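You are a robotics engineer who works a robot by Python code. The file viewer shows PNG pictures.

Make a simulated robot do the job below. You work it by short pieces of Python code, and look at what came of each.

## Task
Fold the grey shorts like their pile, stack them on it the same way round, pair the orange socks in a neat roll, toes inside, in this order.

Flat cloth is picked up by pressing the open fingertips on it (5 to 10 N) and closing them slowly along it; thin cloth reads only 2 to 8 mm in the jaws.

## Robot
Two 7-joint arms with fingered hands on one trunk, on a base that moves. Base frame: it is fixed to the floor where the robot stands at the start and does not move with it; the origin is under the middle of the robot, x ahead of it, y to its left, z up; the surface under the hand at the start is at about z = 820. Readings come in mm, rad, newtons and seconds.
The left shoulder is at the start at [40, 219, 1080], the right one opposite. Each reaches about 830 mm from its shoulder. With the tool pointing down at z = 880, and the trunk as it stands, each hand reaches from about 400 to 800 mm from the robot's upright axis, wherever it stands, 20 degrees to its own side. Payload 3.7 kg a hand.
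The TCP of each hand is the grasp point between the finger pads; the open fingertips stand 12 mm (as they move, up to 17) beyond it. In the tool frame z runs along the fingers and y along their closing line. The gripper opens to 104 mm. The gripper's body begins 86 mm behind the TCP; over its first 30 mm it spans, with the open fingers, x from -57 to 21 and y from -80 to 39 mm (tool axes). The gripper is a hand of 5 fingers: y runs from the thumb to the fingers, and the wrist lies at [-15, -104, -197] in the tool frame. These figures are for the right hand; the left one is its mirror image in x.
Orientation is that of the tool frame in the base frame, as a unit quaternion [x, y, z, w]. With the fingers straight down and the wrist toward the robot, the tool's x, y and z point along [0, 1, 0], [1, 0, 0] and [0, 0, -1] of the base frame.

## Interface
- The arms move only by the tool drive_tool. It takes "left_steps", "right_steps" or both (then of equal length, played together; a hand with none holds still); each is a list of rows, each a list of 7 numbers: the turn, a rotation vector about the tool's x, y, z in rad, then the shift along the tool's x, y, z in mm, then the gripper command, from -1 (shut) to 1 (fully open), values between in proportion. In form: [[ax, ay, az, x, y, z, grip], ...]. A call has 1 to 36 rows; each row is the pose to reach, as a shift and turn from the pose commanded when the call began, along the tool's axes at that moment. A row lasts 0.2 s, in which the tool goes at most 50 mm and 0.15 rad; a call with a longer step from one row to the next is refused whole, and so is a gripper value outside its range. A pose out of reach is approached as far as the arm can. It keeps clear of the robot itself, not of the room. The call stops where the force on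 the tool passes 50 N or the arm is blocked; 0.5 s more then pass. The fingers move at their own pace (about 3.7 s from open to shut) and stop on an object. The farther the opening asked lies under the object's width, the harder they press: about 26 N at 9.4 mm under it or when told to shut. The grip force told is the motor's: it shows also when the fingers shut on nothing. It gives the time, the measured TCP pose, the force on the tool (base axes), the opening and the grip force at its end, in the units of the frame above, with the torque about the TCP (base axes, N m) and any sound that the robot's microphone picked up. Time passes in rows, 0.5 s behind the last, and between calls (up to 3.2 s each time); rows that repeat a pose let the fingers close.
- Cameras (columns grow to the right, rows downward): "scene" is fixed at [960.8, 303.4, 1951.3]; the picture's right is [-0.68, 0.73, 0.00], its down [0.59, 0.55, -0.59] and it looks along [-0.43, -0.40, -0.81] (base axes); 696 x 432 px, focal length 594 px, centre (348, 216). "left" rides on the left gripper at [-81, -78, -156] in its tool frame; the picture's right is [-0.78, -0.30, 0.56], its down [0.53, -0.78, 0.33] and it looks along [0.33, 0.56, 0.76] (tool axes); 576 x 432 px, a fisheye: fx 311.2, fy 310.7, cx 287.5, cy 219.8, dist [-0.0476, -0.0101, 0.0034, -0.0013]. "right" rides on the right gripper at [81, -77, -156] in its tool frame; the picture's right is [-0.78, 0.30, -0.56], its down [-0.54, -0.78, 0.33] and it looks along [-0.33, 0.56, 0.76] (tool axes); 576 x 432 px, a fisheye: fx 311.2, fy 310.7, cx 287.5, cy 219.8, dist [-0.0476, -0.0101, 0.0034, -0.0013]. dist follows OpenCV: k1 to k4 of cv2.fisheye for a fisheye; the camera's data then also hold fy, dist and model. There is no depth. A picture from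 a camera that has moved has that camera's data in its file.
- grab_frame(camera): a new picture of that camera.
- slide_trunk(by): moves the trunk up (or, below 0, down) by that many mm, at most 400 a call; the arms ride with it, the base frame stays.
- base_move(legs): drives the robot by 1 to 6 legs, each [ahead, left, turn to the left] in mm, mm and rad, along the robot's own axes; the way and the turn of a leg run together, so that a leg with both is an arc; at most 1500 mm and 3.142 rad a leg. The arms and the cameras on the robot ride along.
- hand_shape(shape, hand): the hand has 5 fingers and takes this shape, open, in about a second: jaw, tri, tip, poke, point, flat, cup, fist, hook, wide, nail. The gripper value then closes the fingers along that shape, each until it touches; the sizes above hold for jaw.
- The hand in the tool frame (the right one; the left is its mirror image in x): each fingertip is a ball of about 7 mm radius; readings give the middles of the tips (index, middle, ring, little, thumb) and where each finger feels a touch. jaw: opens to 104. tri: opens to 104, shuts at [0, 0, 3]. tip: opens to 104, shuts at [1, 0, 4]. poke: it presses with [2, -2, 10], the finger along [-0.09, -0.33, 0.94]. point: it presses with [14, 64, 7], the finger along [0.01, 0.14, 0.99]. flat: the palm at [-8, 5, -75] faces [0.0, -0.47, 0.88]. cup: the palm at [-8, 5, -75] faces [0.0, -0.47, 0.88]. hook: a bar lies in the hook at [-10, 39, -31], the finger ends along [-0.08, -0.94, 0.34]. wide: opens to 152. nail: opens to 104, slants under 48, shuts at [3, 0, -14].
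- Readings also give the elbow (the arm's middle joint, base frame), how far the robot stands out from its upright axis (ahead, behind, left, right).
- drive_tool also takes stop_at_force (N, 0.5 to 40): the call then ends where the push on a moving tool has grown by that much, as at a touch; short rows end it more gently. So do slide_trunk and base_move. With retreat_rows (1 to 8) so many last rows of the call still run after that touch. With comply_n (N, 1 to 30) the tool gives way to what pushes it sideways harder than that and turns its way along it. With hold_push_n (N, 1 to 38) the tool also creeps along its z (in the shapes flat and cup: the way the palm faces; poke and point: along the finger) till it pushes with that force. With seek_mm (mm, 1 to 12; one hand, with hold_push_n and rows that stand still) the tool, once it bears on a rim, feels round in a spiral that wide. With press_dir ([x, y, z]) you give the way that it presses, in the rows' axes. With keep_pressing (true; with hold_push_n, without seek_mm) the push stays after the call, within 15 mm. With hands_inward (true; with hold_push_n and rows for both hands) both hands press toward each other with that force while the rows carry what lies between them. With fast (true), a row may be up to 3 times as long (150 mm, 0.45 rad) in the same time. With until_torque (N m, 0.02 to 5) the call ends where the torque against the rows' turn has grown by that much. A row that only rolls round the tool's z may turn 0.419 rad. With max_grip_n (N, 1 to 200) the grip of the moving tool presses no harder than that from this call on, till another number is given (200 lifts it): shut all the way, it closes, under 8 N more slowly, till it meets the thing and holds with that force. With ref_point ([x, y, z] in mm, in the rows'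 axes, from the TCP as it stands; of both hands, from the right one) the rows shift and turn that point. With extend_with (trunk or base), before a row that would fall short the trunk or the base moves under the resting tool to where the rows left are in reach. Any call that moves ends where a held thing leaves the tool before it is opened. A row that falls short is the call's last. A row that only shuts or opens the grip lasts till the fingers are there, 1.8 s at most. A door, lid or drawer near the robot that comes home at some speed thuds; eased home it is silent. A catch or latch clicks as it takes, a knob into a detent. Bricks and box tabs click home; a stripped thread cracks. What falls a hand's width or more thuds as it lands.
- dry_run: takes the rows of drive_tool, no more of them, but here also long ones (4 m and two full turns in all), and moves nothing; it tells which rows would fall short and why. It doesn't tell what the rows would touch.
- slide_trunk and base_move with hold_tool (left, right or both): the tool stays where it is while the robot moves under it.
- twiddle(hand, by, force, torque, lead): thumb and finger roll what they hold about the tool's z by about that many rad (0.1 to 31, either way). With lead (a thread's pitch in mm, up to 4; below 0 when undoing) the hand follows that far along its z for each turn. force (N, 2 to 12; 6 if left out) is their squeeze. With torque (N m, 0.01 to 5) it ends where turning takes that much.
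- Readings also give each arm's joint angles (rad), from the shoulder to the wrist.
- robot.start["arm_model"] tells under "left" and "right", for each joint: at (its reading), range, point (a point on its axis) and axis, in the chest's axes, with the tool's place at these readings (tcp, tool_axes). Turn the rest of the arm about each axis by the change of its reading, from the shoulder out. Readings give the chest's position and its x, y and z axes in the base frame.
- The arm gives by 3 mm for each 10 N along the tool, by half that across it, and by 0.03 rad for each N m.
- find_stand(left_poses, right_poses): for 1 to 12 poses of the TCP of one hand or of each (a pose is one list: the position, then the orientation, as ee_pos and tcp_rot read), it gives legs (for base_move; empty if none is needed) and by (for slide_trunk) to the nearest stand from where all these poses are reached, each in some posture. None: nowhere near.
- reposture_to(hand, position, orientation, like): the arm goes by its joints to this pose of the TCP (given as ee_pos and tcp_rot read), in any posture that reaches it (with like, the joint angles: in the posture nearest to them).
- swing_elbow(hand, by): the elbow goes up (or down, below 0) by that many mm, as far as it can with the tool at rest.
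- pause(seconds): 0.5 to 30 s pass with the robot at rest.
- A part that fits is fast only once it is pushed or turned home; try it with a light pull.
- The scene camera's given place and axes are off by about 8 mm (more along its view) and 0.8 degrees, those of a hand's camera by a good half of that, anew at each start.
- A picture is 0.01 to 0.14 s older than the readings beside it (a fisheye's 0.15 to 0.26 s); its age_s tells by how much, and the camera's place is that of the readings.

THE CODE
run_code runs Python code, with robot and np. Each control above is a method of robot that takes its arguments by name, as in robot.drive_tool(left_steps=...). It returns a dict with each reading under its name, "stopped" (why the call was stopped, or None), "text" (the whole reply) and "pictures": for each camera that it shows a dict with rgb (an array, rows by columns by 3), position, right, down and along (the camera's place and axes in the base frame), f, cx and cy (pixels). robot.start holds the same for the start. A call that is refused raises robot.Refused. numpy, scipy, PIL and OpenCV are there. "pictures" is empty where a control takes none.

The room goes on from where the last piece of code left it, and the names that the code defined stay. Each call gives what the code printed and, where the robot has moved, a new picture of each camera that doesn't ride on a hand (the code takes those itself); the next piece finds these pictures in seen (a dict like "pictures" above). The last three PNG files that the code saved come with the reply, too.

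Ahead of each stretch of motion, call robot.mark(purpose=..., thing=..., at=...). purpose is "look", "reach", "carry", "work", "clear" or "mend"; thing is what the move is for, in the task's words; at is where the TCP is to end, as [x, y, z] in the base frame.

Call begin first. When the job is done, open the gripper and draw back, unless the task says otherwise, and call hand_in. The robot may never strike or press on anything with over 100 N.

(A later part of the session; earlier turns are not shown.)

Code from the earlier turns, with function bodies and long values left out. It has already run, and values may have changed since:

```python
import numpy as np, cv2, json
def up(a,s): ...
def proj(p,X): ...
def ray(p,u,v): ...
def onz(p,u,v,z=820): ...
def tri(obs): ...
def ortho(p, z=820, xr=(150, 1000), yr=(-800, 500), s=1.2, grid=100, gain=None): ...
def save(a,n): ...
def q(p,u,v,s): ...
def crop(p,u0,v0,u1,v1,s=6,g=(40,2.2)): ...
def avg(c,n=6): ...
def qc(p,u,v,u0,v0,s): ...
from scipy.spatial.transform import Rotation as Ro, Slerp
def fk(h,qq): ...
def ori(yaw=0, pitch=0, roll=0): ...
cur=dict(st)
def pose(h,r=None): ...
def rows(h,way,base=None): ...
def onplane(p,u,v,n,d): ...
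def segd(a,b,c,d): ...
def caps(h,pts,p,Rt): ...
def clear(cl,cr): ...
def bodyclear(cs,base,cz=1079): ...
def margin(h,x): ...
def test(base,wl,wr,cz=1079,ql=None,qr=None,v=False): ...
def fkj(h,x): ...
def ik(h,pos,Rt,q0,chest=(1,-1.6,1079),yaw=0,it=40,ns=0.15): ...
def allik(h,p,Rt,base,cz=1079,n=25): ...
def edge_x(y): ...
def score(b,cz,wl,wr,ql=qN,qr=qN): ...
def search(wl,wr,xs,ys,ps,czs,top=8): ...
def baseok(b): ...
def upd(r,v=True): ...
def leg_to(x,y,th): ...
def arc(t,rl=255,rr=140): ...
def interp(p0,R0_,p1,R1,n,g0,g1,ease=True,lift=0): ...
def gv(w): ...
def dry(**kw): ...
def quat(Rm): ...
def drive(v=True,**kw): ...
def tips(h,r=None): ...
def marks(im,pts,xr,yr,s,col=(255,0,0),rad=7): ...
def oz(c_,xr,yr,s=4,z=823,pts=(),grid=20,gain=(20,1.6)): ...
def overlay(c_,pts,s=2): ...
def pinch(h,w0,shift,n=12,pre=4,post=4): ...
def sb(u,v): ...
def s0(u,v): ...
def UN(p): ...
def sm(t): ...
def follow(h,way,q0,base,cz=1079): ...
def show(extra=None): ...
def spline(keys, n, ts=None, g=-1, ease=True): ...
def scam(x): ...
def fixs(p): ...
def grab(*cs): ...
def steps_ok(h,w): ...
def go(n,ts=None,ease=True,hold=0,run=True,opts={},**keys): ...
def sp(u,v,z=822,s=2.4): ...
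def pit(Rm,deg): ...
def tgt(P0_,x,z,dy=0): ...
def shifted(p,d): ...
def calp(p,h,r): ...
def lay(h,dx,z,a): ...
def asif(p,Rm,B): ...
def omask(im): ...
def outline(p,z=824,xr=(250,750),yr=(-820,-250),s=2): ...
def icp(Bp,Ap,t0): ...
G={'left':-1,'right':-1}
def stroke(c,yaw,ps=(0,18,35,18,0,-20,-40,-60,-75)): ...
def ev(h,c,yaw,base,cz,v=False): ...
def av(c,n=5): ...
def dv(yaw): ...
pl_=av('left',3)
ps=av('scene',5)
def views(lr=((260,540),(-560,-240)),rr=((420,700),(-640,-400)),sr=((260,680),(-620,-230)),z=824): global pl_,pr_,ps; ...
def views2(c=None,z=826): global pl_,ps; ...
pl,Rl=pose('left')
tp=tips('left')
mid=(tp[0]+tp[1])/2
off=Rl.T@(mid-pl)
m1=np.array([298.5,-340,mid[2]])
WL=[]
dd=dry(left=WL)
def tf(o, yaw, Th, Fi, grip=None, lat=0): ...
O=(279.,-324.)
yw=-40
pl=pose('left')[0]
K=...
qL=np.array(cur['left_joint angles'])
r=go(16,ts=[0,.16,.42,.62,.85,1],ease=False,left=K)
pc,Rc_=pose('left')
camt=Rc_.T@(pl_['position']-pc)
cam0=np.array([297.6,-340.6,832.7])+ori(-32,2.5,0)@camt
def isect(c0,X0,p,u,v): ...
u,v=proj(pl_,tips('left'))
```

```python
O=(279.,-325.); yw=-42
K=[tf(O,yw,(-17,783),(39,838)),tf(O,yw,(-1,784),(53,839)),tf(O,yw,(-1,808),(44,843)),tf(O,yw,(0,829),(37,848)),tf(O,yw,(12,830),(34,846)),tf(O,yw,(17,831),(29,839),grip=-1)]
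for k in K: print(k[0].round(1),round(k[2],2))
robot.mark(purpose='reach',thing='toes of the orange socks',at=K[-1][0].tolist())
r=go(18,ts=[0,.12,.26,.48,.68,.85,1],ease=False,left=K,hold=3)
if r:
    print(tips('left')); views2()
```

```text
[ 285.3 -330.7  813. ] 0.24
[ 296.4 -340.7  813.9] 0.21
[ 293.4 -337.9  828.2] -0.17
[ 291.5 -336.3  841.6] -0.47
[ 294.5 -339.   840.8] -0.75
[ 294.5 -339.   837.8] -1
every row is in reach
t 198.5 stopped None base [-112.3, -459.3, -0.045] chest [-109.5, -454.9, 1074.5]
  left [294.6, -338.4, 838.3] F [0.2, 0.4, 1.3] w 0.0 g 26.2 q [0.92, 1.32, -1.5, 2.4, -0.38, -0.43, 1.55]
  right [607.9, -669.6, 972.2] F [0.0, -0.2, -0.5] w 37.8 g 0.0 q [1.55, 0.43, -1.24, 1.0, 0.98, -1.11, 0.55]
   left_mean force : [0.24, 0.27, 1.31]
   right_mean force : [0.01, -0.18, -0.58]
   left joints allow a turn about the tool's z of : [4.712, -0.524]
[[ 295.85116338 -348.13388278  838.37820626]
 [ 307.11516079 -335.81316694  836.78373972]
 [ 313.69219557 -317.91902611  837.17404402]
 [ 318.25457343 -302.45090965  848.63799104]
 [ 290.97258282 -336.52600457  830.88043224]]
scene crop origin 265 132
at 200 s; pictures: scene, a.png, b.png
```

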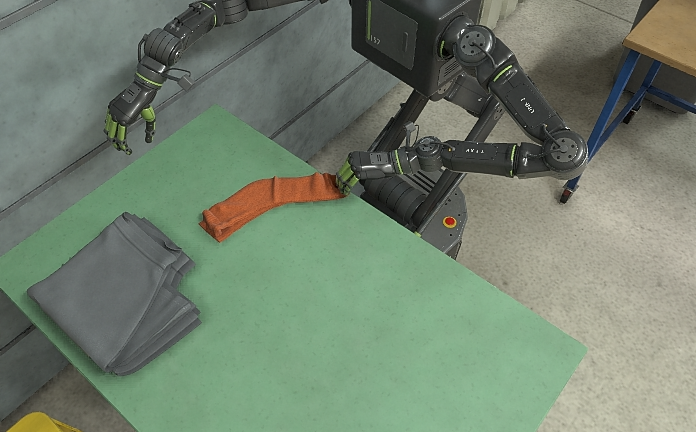

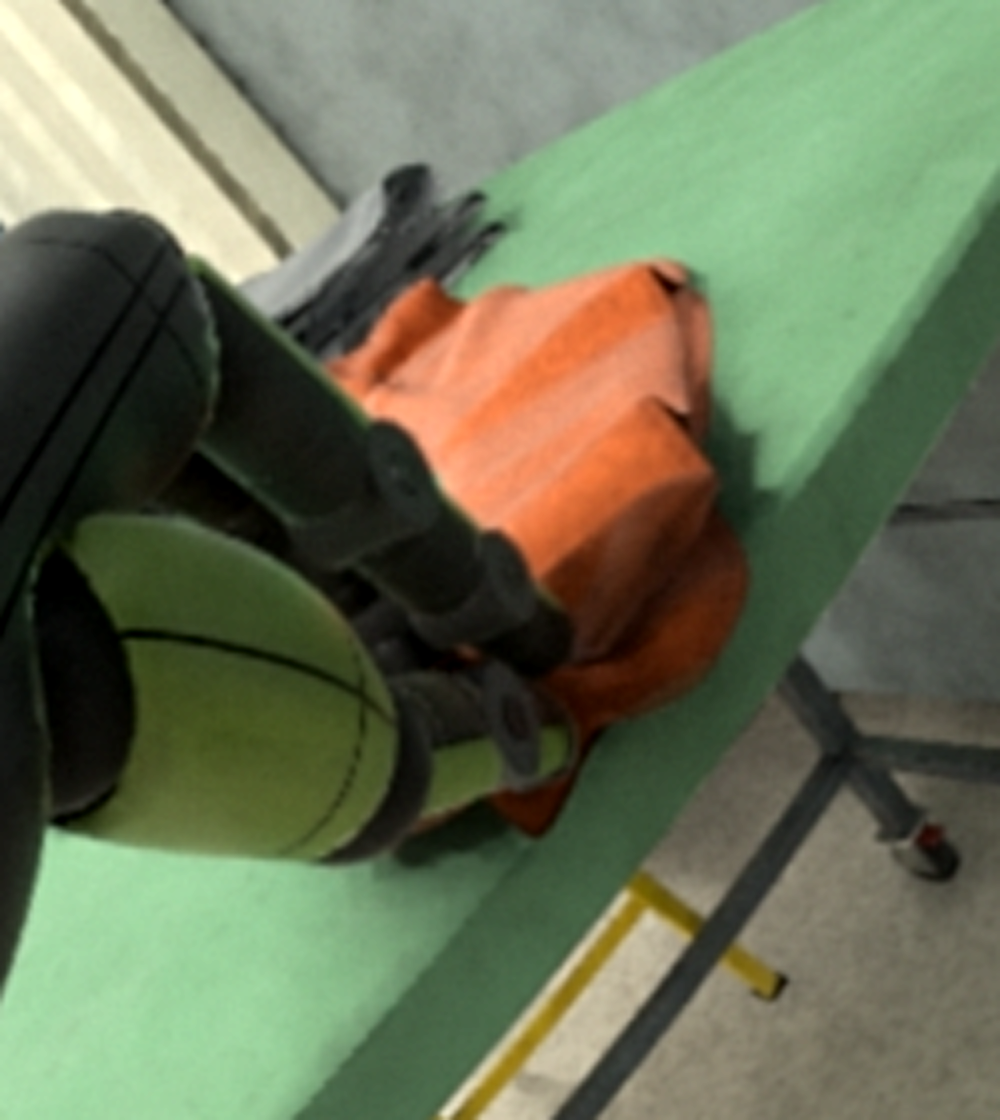

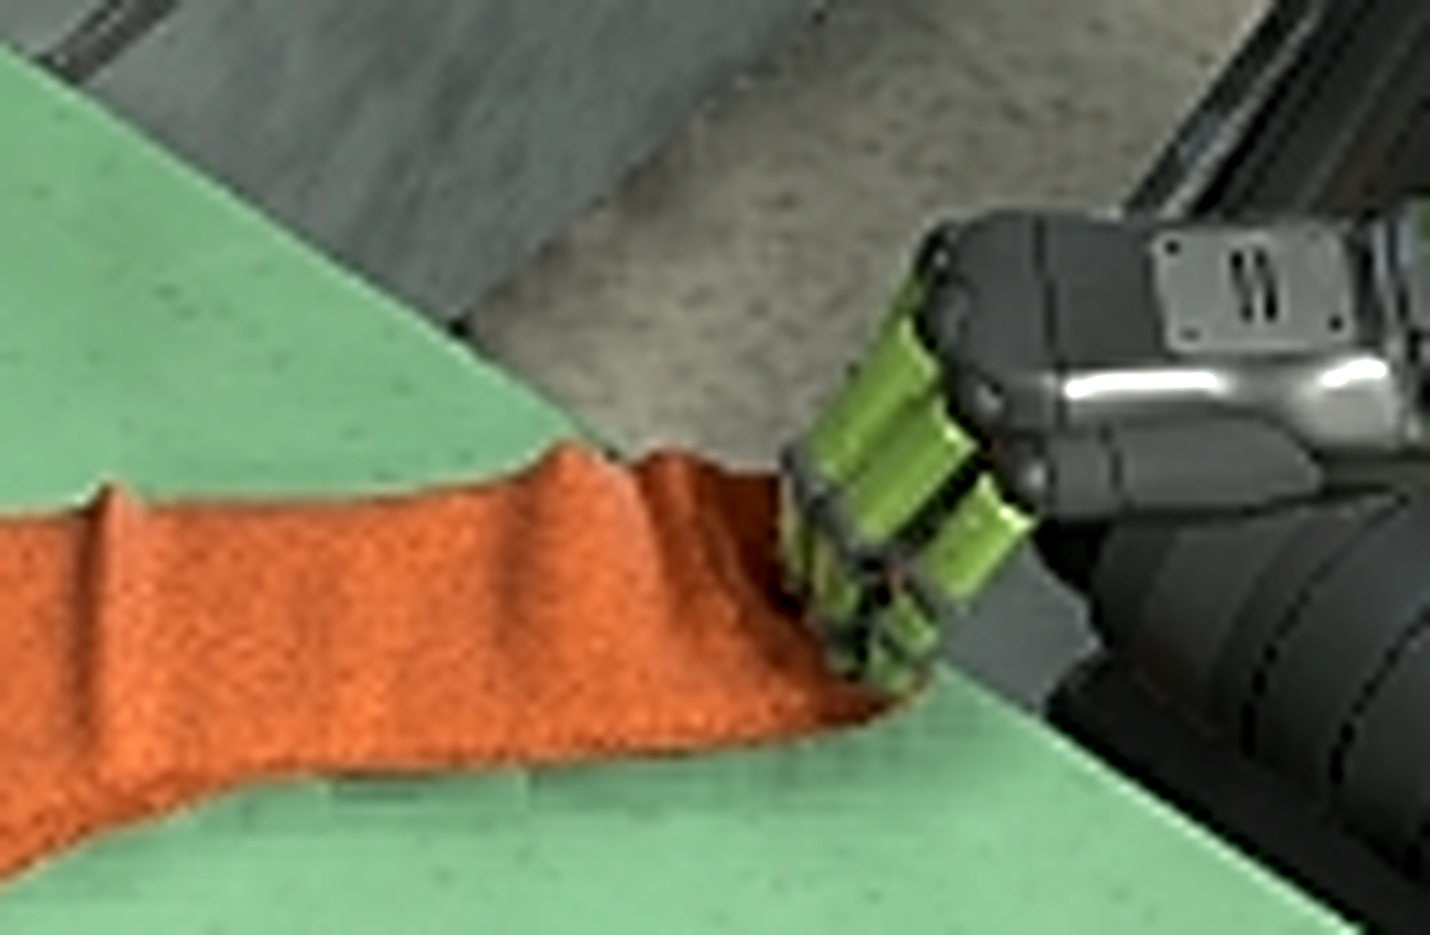

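```python
pl_=av('left',8)
a_=pl_['rgb'][225:325,255:370].astype(float)/255
save((np.clip(up((a_**0.55*255).astype(np.uint8),10).astype(float)*1.5-40,0,255)).astype(np.uint8),'a.png')
print(cur['left_fingertips'],cur.get('left_touch'))
print(r['text'])
```

```text
[[-6.4, 6.0, 4.4], [10.3, 5.2, 5.7], [28.0, -0.2, 1.1], [42.5, 1.1, -12.3], [-1.0, -7.6, 3.6]] None
time: 198.5
left_ee_pos: [294.6, -338.4, 838.3]
left_tcp_rot: [0.867, 0.387, 0.126, 0.288]
left_force: [0.2, 0.4, 1.3]
left_mean force: [0.24, 0.27, 1.31]
left_torque: [-0.05, -0.02, -0.04]
left_gripper_width: 0.0
left_grasp_force: 26.2
left_shape: jaw
left_fingertips: [[-6.4, 6.0, 4.4], [10.3, 5.2, 5.7], [28.0, -0.2, 1.1], [42.5, 1.1, -12.3], [-1.0, -7.6, 3.6]]
left_joint angles: [0.922, 1.323, -1.496, 2.396, -0.384, -0.431, 1.552]
left_elbow: [29.9, 61.1, 1017.0]
right_ee_pos: [607.9, -669.6, 972.2]
right_tcp_rot: [0.705, 0.703, 0.064, 0.061]
right_force: [0.0, -0.2, -0.5]
right_mean force: [0.01, -0.18, -0.58]
right_torque: [0.02, -0.05, 0.04]
right_gripper_width: 37.8
right_grasp_force: 0.0
right_shape: jaw
right_fingertips: [[6.0, 27.6, 4.0], [-11.1, 26.9, 3.6], [-28.6, 26.4, 0.0], [-43.3, 29.1, -11.5], [-1.0, -27.9, 2.8]]
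right_joint angles: [1.553, 0.431, -1.237, 1.002, 0.976, -1.108, 0.546]
right_elbow: [210.0, -803.9, 1076.9]
left joints allow a turn about the tool's z of: [4.712, -0.524]
trunk travel left (down, up): [-312.0, 159.0]
robot x, y, heading: [-112.3, -459.3, -0.045]
stands out: [780.0, 390.0, 590.0, 410.0]
chest position: [-109.5, -454.9, 1074.5]
chest axes: [[0.999, -0.0441, -0.0017], [0.044, 0.999, -0.0006], [0.0018, 0.0006, 1.0]]
at 204 s; pictures: a.png
```

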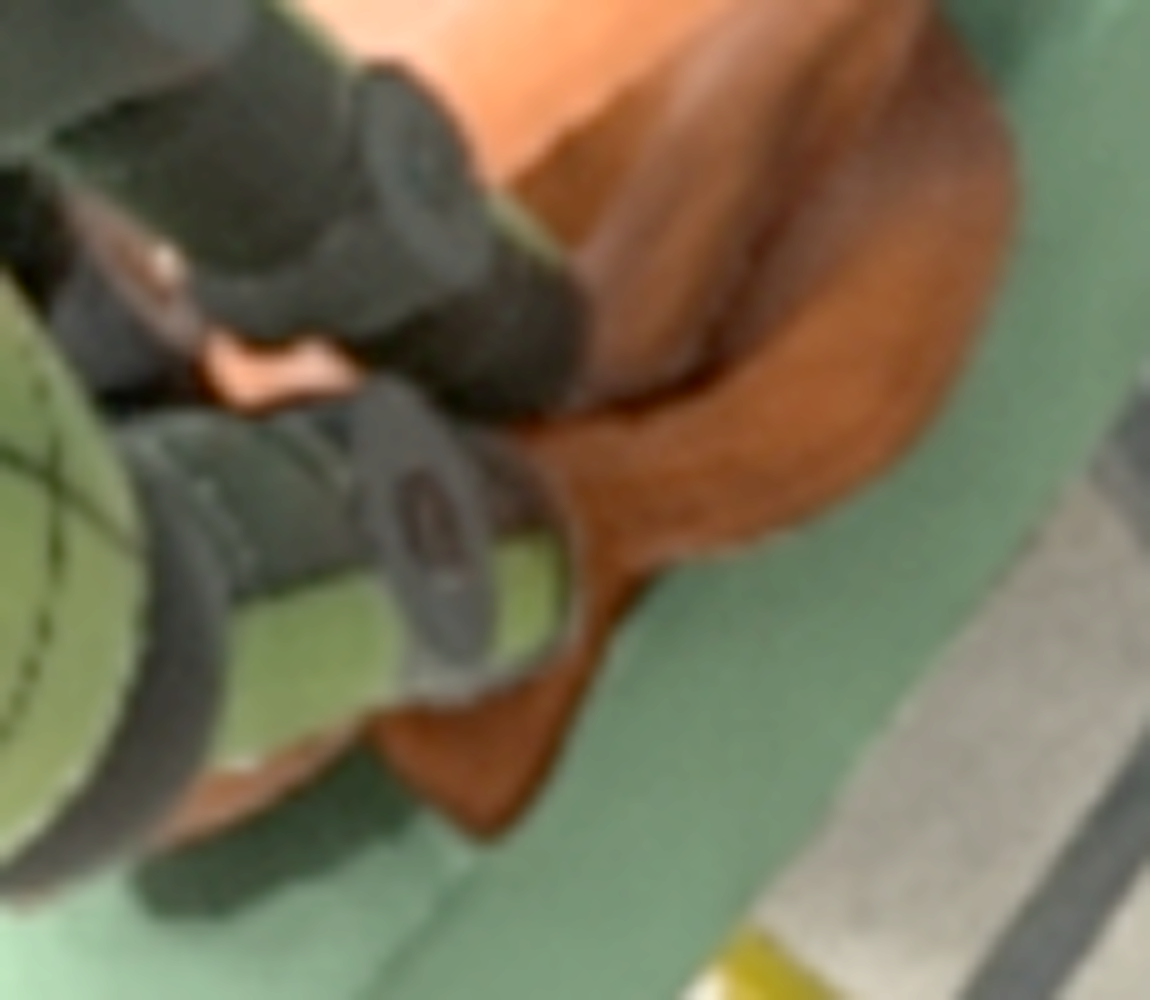

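```python
def U(o,yaw,u,z,lat=0): return np.array([o[0],o[1],0.])+dv(yaw)*u+dv(yaw+90)*lat+[0,0,z]
robot.mark(purpose='work',thing='roll the orange socks',at=U(O,-42,38,858).tolist())
r=go(7,ts=[0,.5,1],left=[(U(O,-42,27,851),ori(-42,16,0)),(U(O,-42,38,858),ori(-43,-8,0))])
def zoomL(name='a.png',box=(235,195,385,335),s=8):
    a_=pl_['rgb'][box[1]:box[3],box[0]:box[2]].astype(float)/255
    save((np.clip(up((a_**0.65*255).astype(np.uint8),s).astype(float)*1.4-35,0,255)).astype(np.uint8),name)
if r:
    print(cur['left_fingertips']); views2(); zoomL('c.png')
```

```text
every row is in reach
t 205.6 stopped None base [-112.3, -459.3, -0.045] chest [-108.6, -455.4, 1074.8]
  left [307.1, -350.6, 858.2] F [0.3, 0.0, -0.5] w 0.0 g 25.9 q [1.76, 0.89, -1.82, 2.16, 1.31, -1.0, 0.65]
  right [607.9, -670.2, 972.1] F [-0.3, -0.1, -0.3] w 37.8 g 0.0 q [1.55, 0.43, -1.24, 1.01, 0.97, -1.11, 0.55]
   left joints allow a turn about the tool's z of : [3.491, -2.793]
[[-8.0, 6.0, 5.3], [13.3, 1.2, 3.0], [28.0, -0.2, 1.1], [42.5, 1.1, -12.3], [-1.1, -6.1, 4.8]]
scene crop origin 258 132
at 206 s; pictures: scene, a.png, b.png, c.png
```

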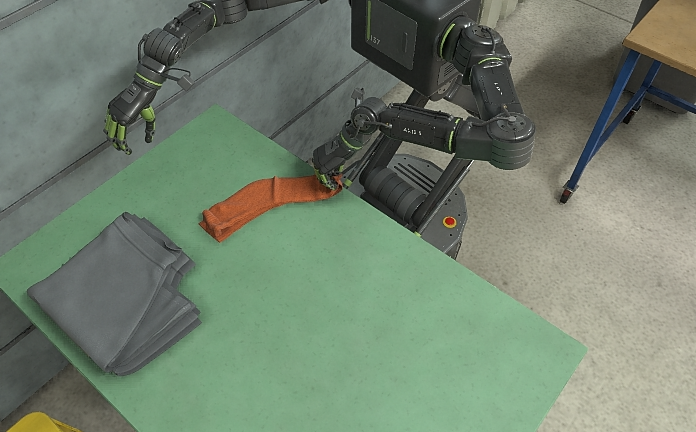

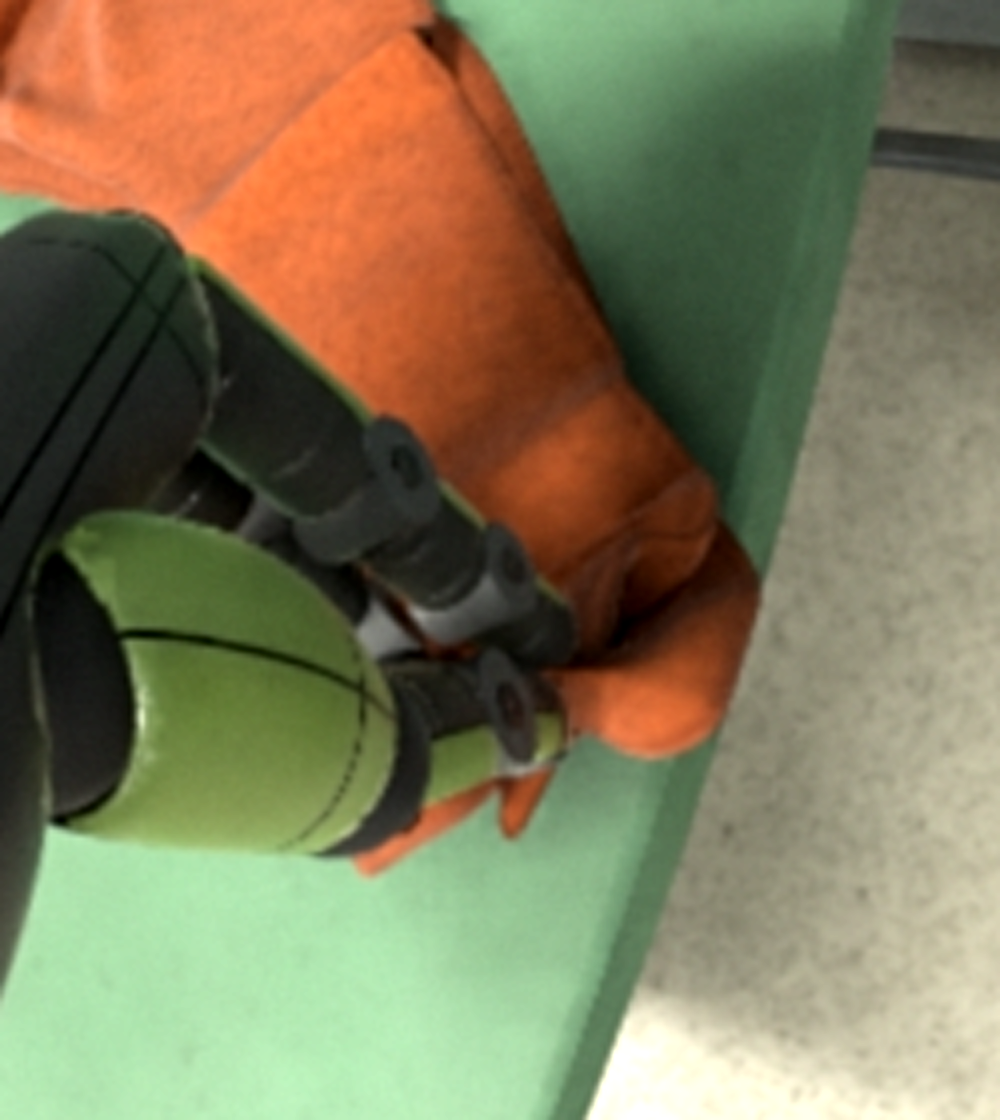

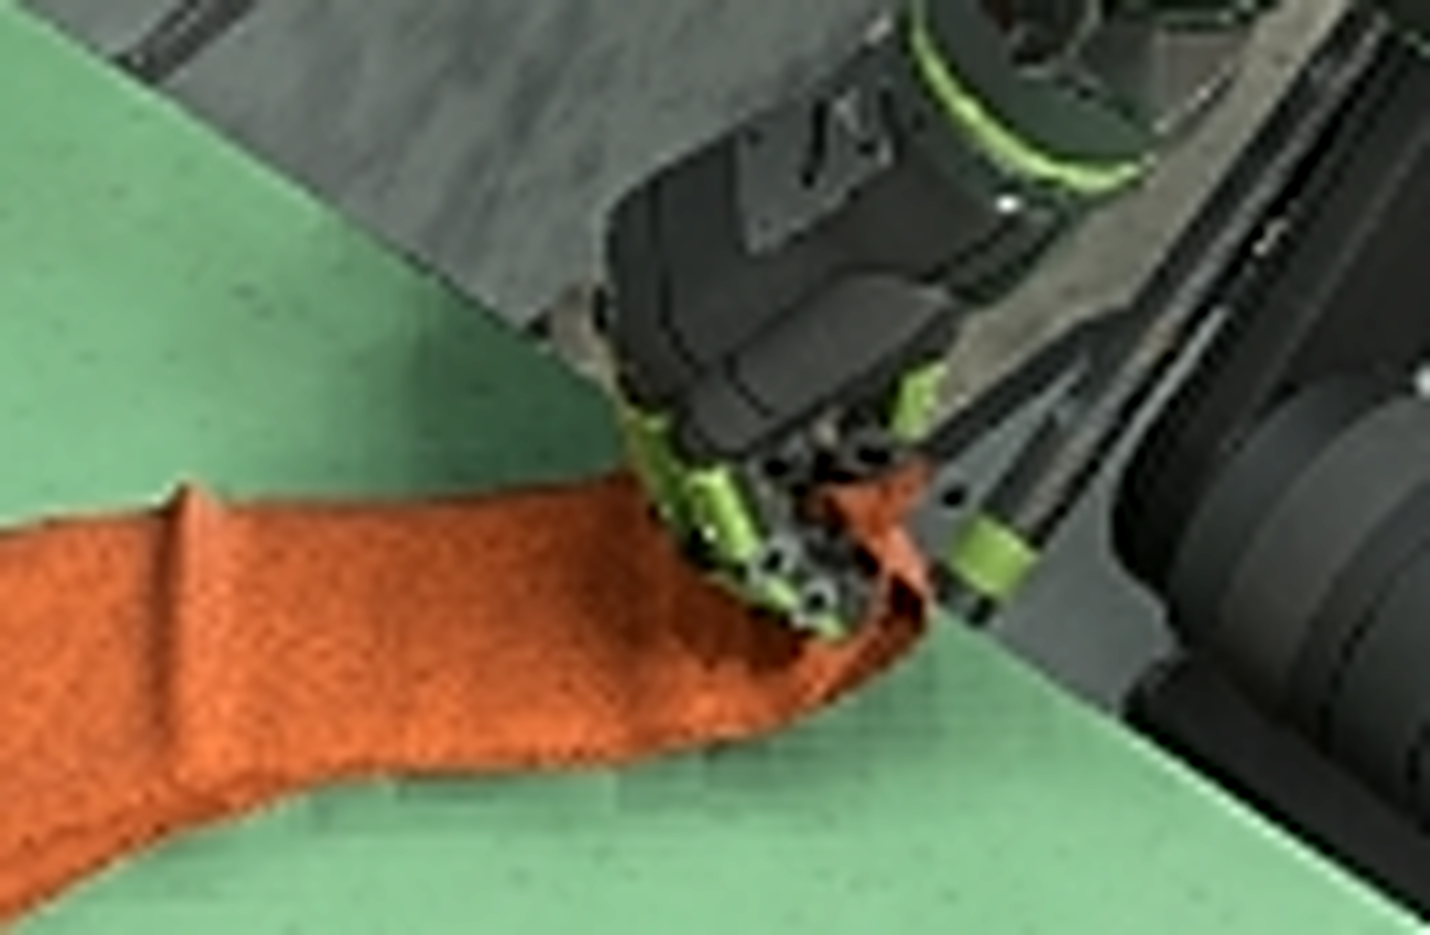

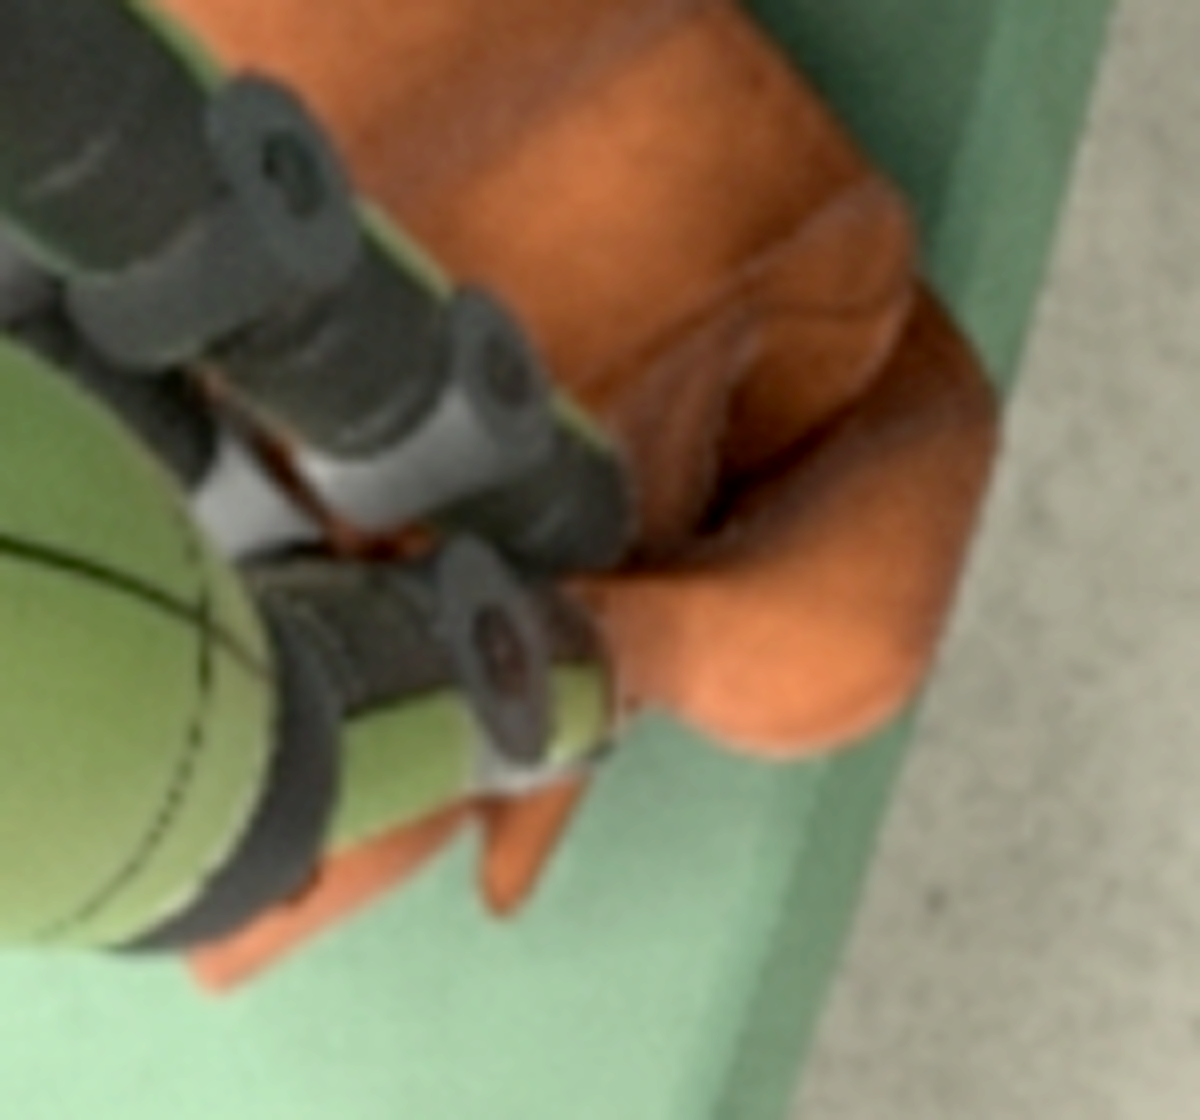

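```python
yw=-44
robot.mark(purpose='work',thing='roll the orange socks',at=U(O,yw,72,846).tolist())
r=go(9,ts=[0,.5,1],left=[(U(O,yw,56,858),ori(yw,-34,0)),(U(O,yw,72,846),ori(yw,-58,0))])
if r:
    print(cur['left_fingertips']); print(tips('left')); views2(); zoomL('c.png')
```

```text
every row is in reach
t 208.2 stopped None base [-112.3, -459.3, -0.045] chest [-108.2, -456.2, 1073.9]
  left [331.1, -375.1, 845.6] F [0.1, -0.3, 0.1] w 0.0 g 25.8 q [1.7, 0.2, -1.91, 1.23, 1.88, -1.68, 0.24]
  right [607.8, -670.6, 972.3] F [-0.1, 0.0, -0.3] w 37.8 g 0.0 q [1.56, 0.44, -1.24, 1.01, 0.98, -1.11, 0.55]
   left joints allow a turn about the tool's z of : [1.047, -1.571]
[[-8.0, 6.0, 5.3], [13.7, 1.6, 2.9], [28.0, -0.2, 1.1], [42.5, 1.1, -12.3], [-1.1, -6.1, 4.8]]
[[ 324.585854   -379.89213171  837.68221145]
 [ 339.5282548  -364.17096041  842.73982264]
 [ 349.92613963 -354.34648295  845.25649381]
 [ 368.66716546 -352.4068375   851.29898721]
 [ 325.10187897 -370.78640939  848.22211369]]
scene crop origin 244 133
at 209 s; pictures: scene, a.png, b.png, c.png
```

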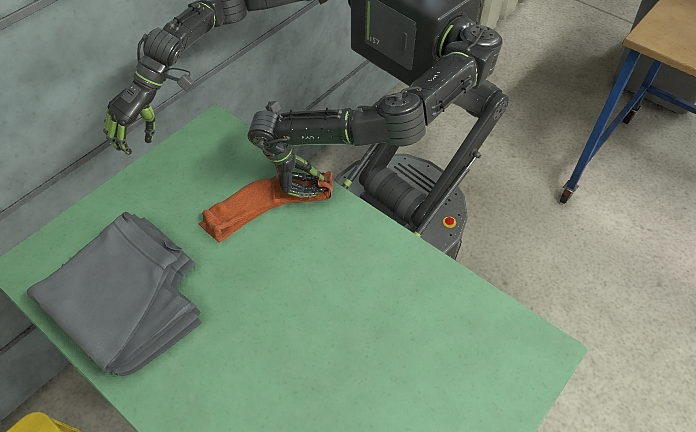

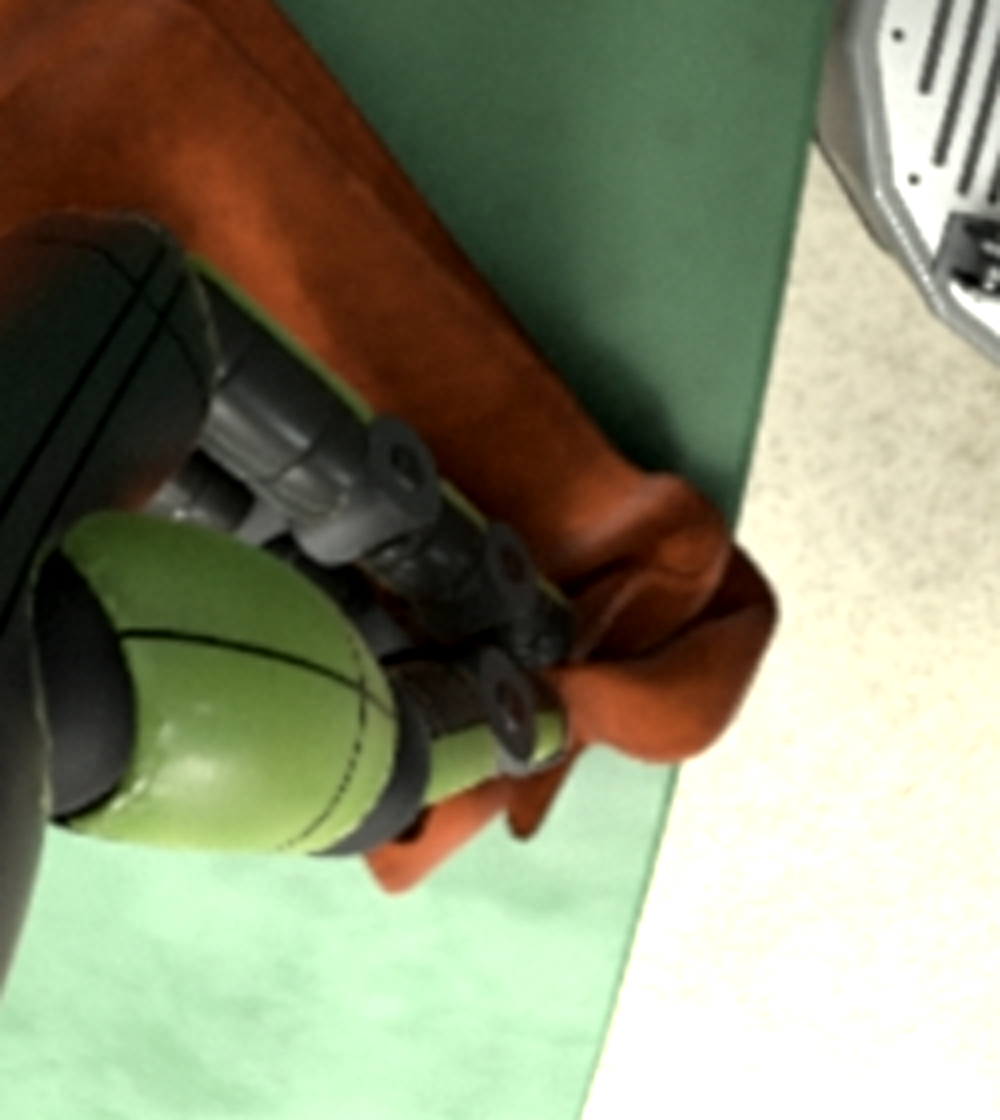

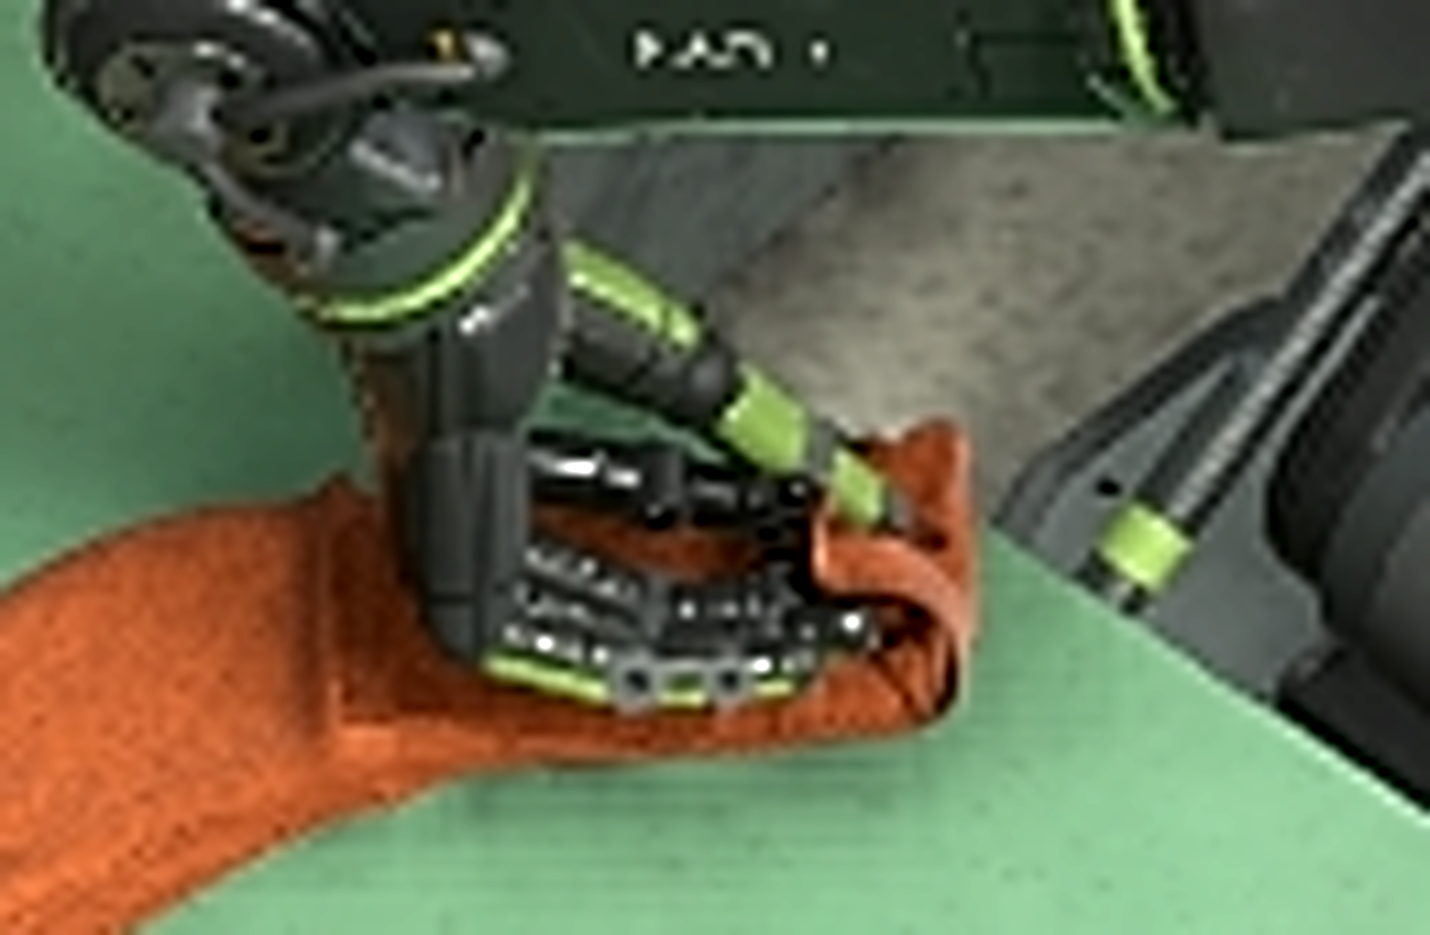

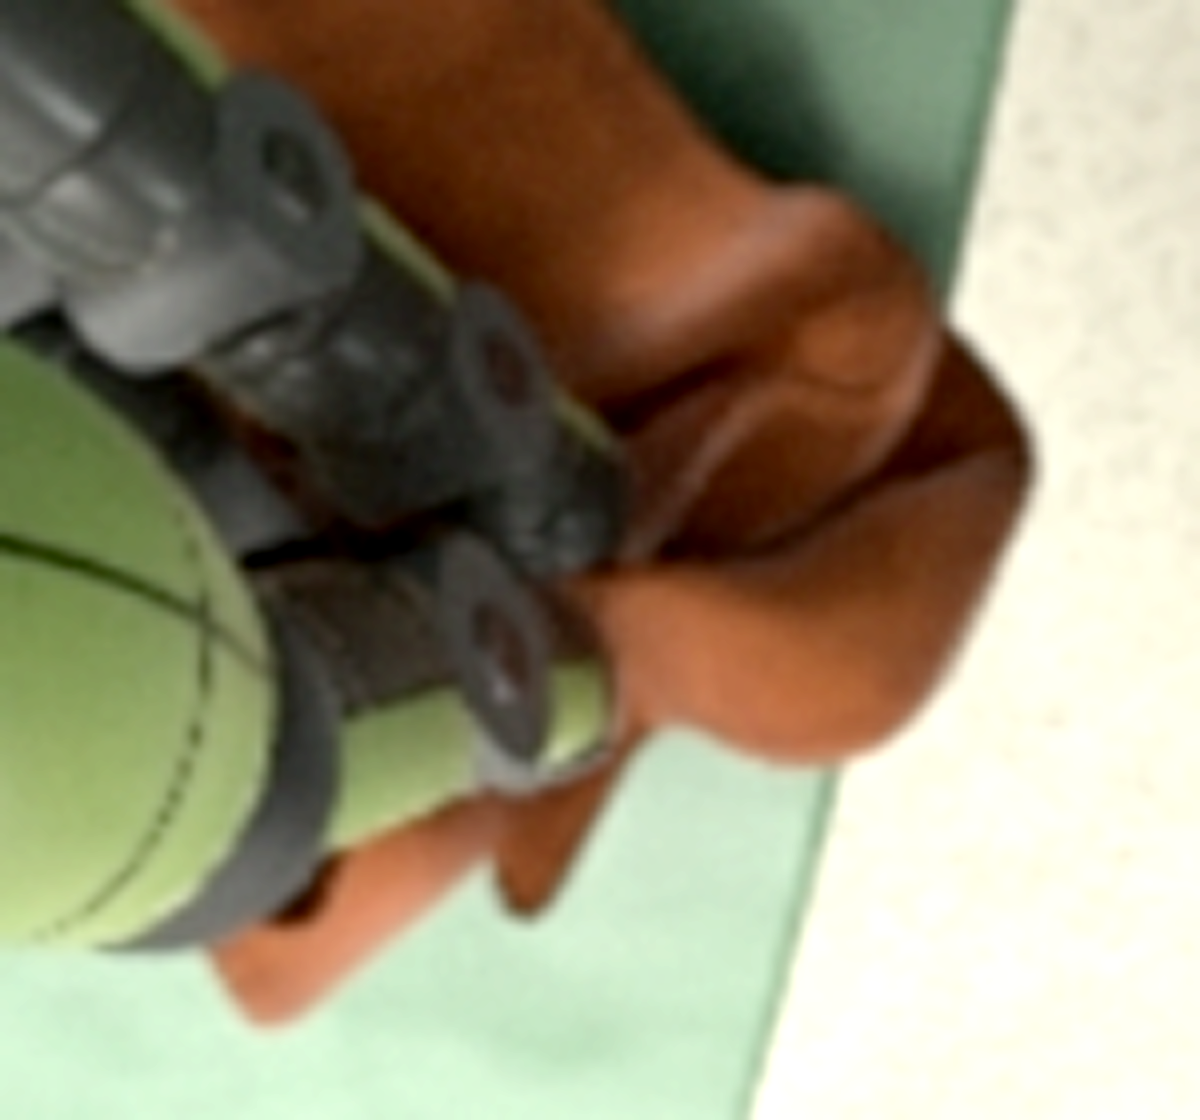

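```python
yw=-45
W=[]
pl=pose('left')[0]
for i in (1,2,3): W.append((U(O,yw,72+13*i/3,846)+(pl-U(O,yw,72,846))*(1-i/3),ori(yw,-58,0),-1))
# thumb stays on the flap, fingers slide out forward
seq=[((78,849),(87,838)),((78,848),(90,838)),((78,847),(93,838)),((78,845.5),(96,838)),((78,844),(99,838.5)),((78,842),(102,839)),((78,839),(105,839.5)),((78,836),(108,840)),((78,834),(110,841)),((78,834),(111,842))]
for th_,fi_ in seq:
    W.append(tf(O,yw,th_,fi_))
def pit(Rm): return np.degrees(np.arcsin(Rm[2,1]))
print([(round(pit(w[1])),round(w[2],2)) for w in W])
def densify(h,W,mx=0.14):
    p,Rm=pose(h); g=G[h]; out=[]
    for w in W:
        ang=np.linalg.norm(Ro.from_matrix(Rm.T@w[1]).as_rotvec()); n=int(max(1,np.ceil(ang/mx),np.ceil(np.linalg.norm(w[0]-p)/45),np.ceil(abs(w[2]-g)*52/6.5)))
        sl=Slerp([0,1],Ro.from_matrix([Rm,w[1]]))
        for i in range(1,n+1): out.append((p+(w[0]-p)*i/n,sl(i/n).as_matrix(),g+(w[2]-g)*i/n))
        p,Rm,g=w
    return out
def runW(W,h='left',**o):
    W=densify(h,W); dd=dry(**{h:W}); print(len(W),'rows')
    if any('fall short' in k for k in dd): print('NOT RUN'); return None
    G[h]=W[-1][2]; return drive(**{h:W},**o)
r=runW(W)
if r:
    print(tips('left')); views2(); zoomL('c.png')
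```

```text
[(-58, -1), (-58, -1), (-58, -1), (-48, np.float64(-1.0)), (-37, np.float64(-0.97)), (-28, np.float64(-0.93)), (-20, np.float64(-0.89)), (-12, np.float64(-0.85)), (-5, np.float64(-0.8)), (3, np.float64(-0.75)), (9, np.float64(-0.69)), (14, np.float64(-0.64)), (15, np.float64(-0.62))]
every row is in reach
17 rows
t 216.3 stopped None base [-112.3, -459.2, -0.045] chest [-109.0, -454.8, 1074.6]
  left [344.1, -390.7, 842.8] F [0.4, 0.6, 3.2] w 20.5 g 0.0 q [1.53, 0.95, -1.78, 2.19, 0.72, -0.67, 0.91]
  right [607.8, -669.7, 972.3] F [-0.1, 0.3, -0.3] w 37.8 g 0.0 q [1.55, 0.43, -1.24, 1.0, 0.98, -1.11, 0.55]
   left joints allow a turn about the tool's z of : [0.349, -2.269]
[[ 352.09067695 -407.40892664  843.43312916]
 [ 364.21814543 -395.0701084   843.11996382]
 [ 375.42339008 -382.38961777  847.95293909]
 [ 385.48862083 -371.41092752  858.90508456]
 [ 332.49300941 -379.40481741  834.93128856]]
scene crop origin 236 133
at 216 s; pictures: scene, a.png, b.png, c.png
```

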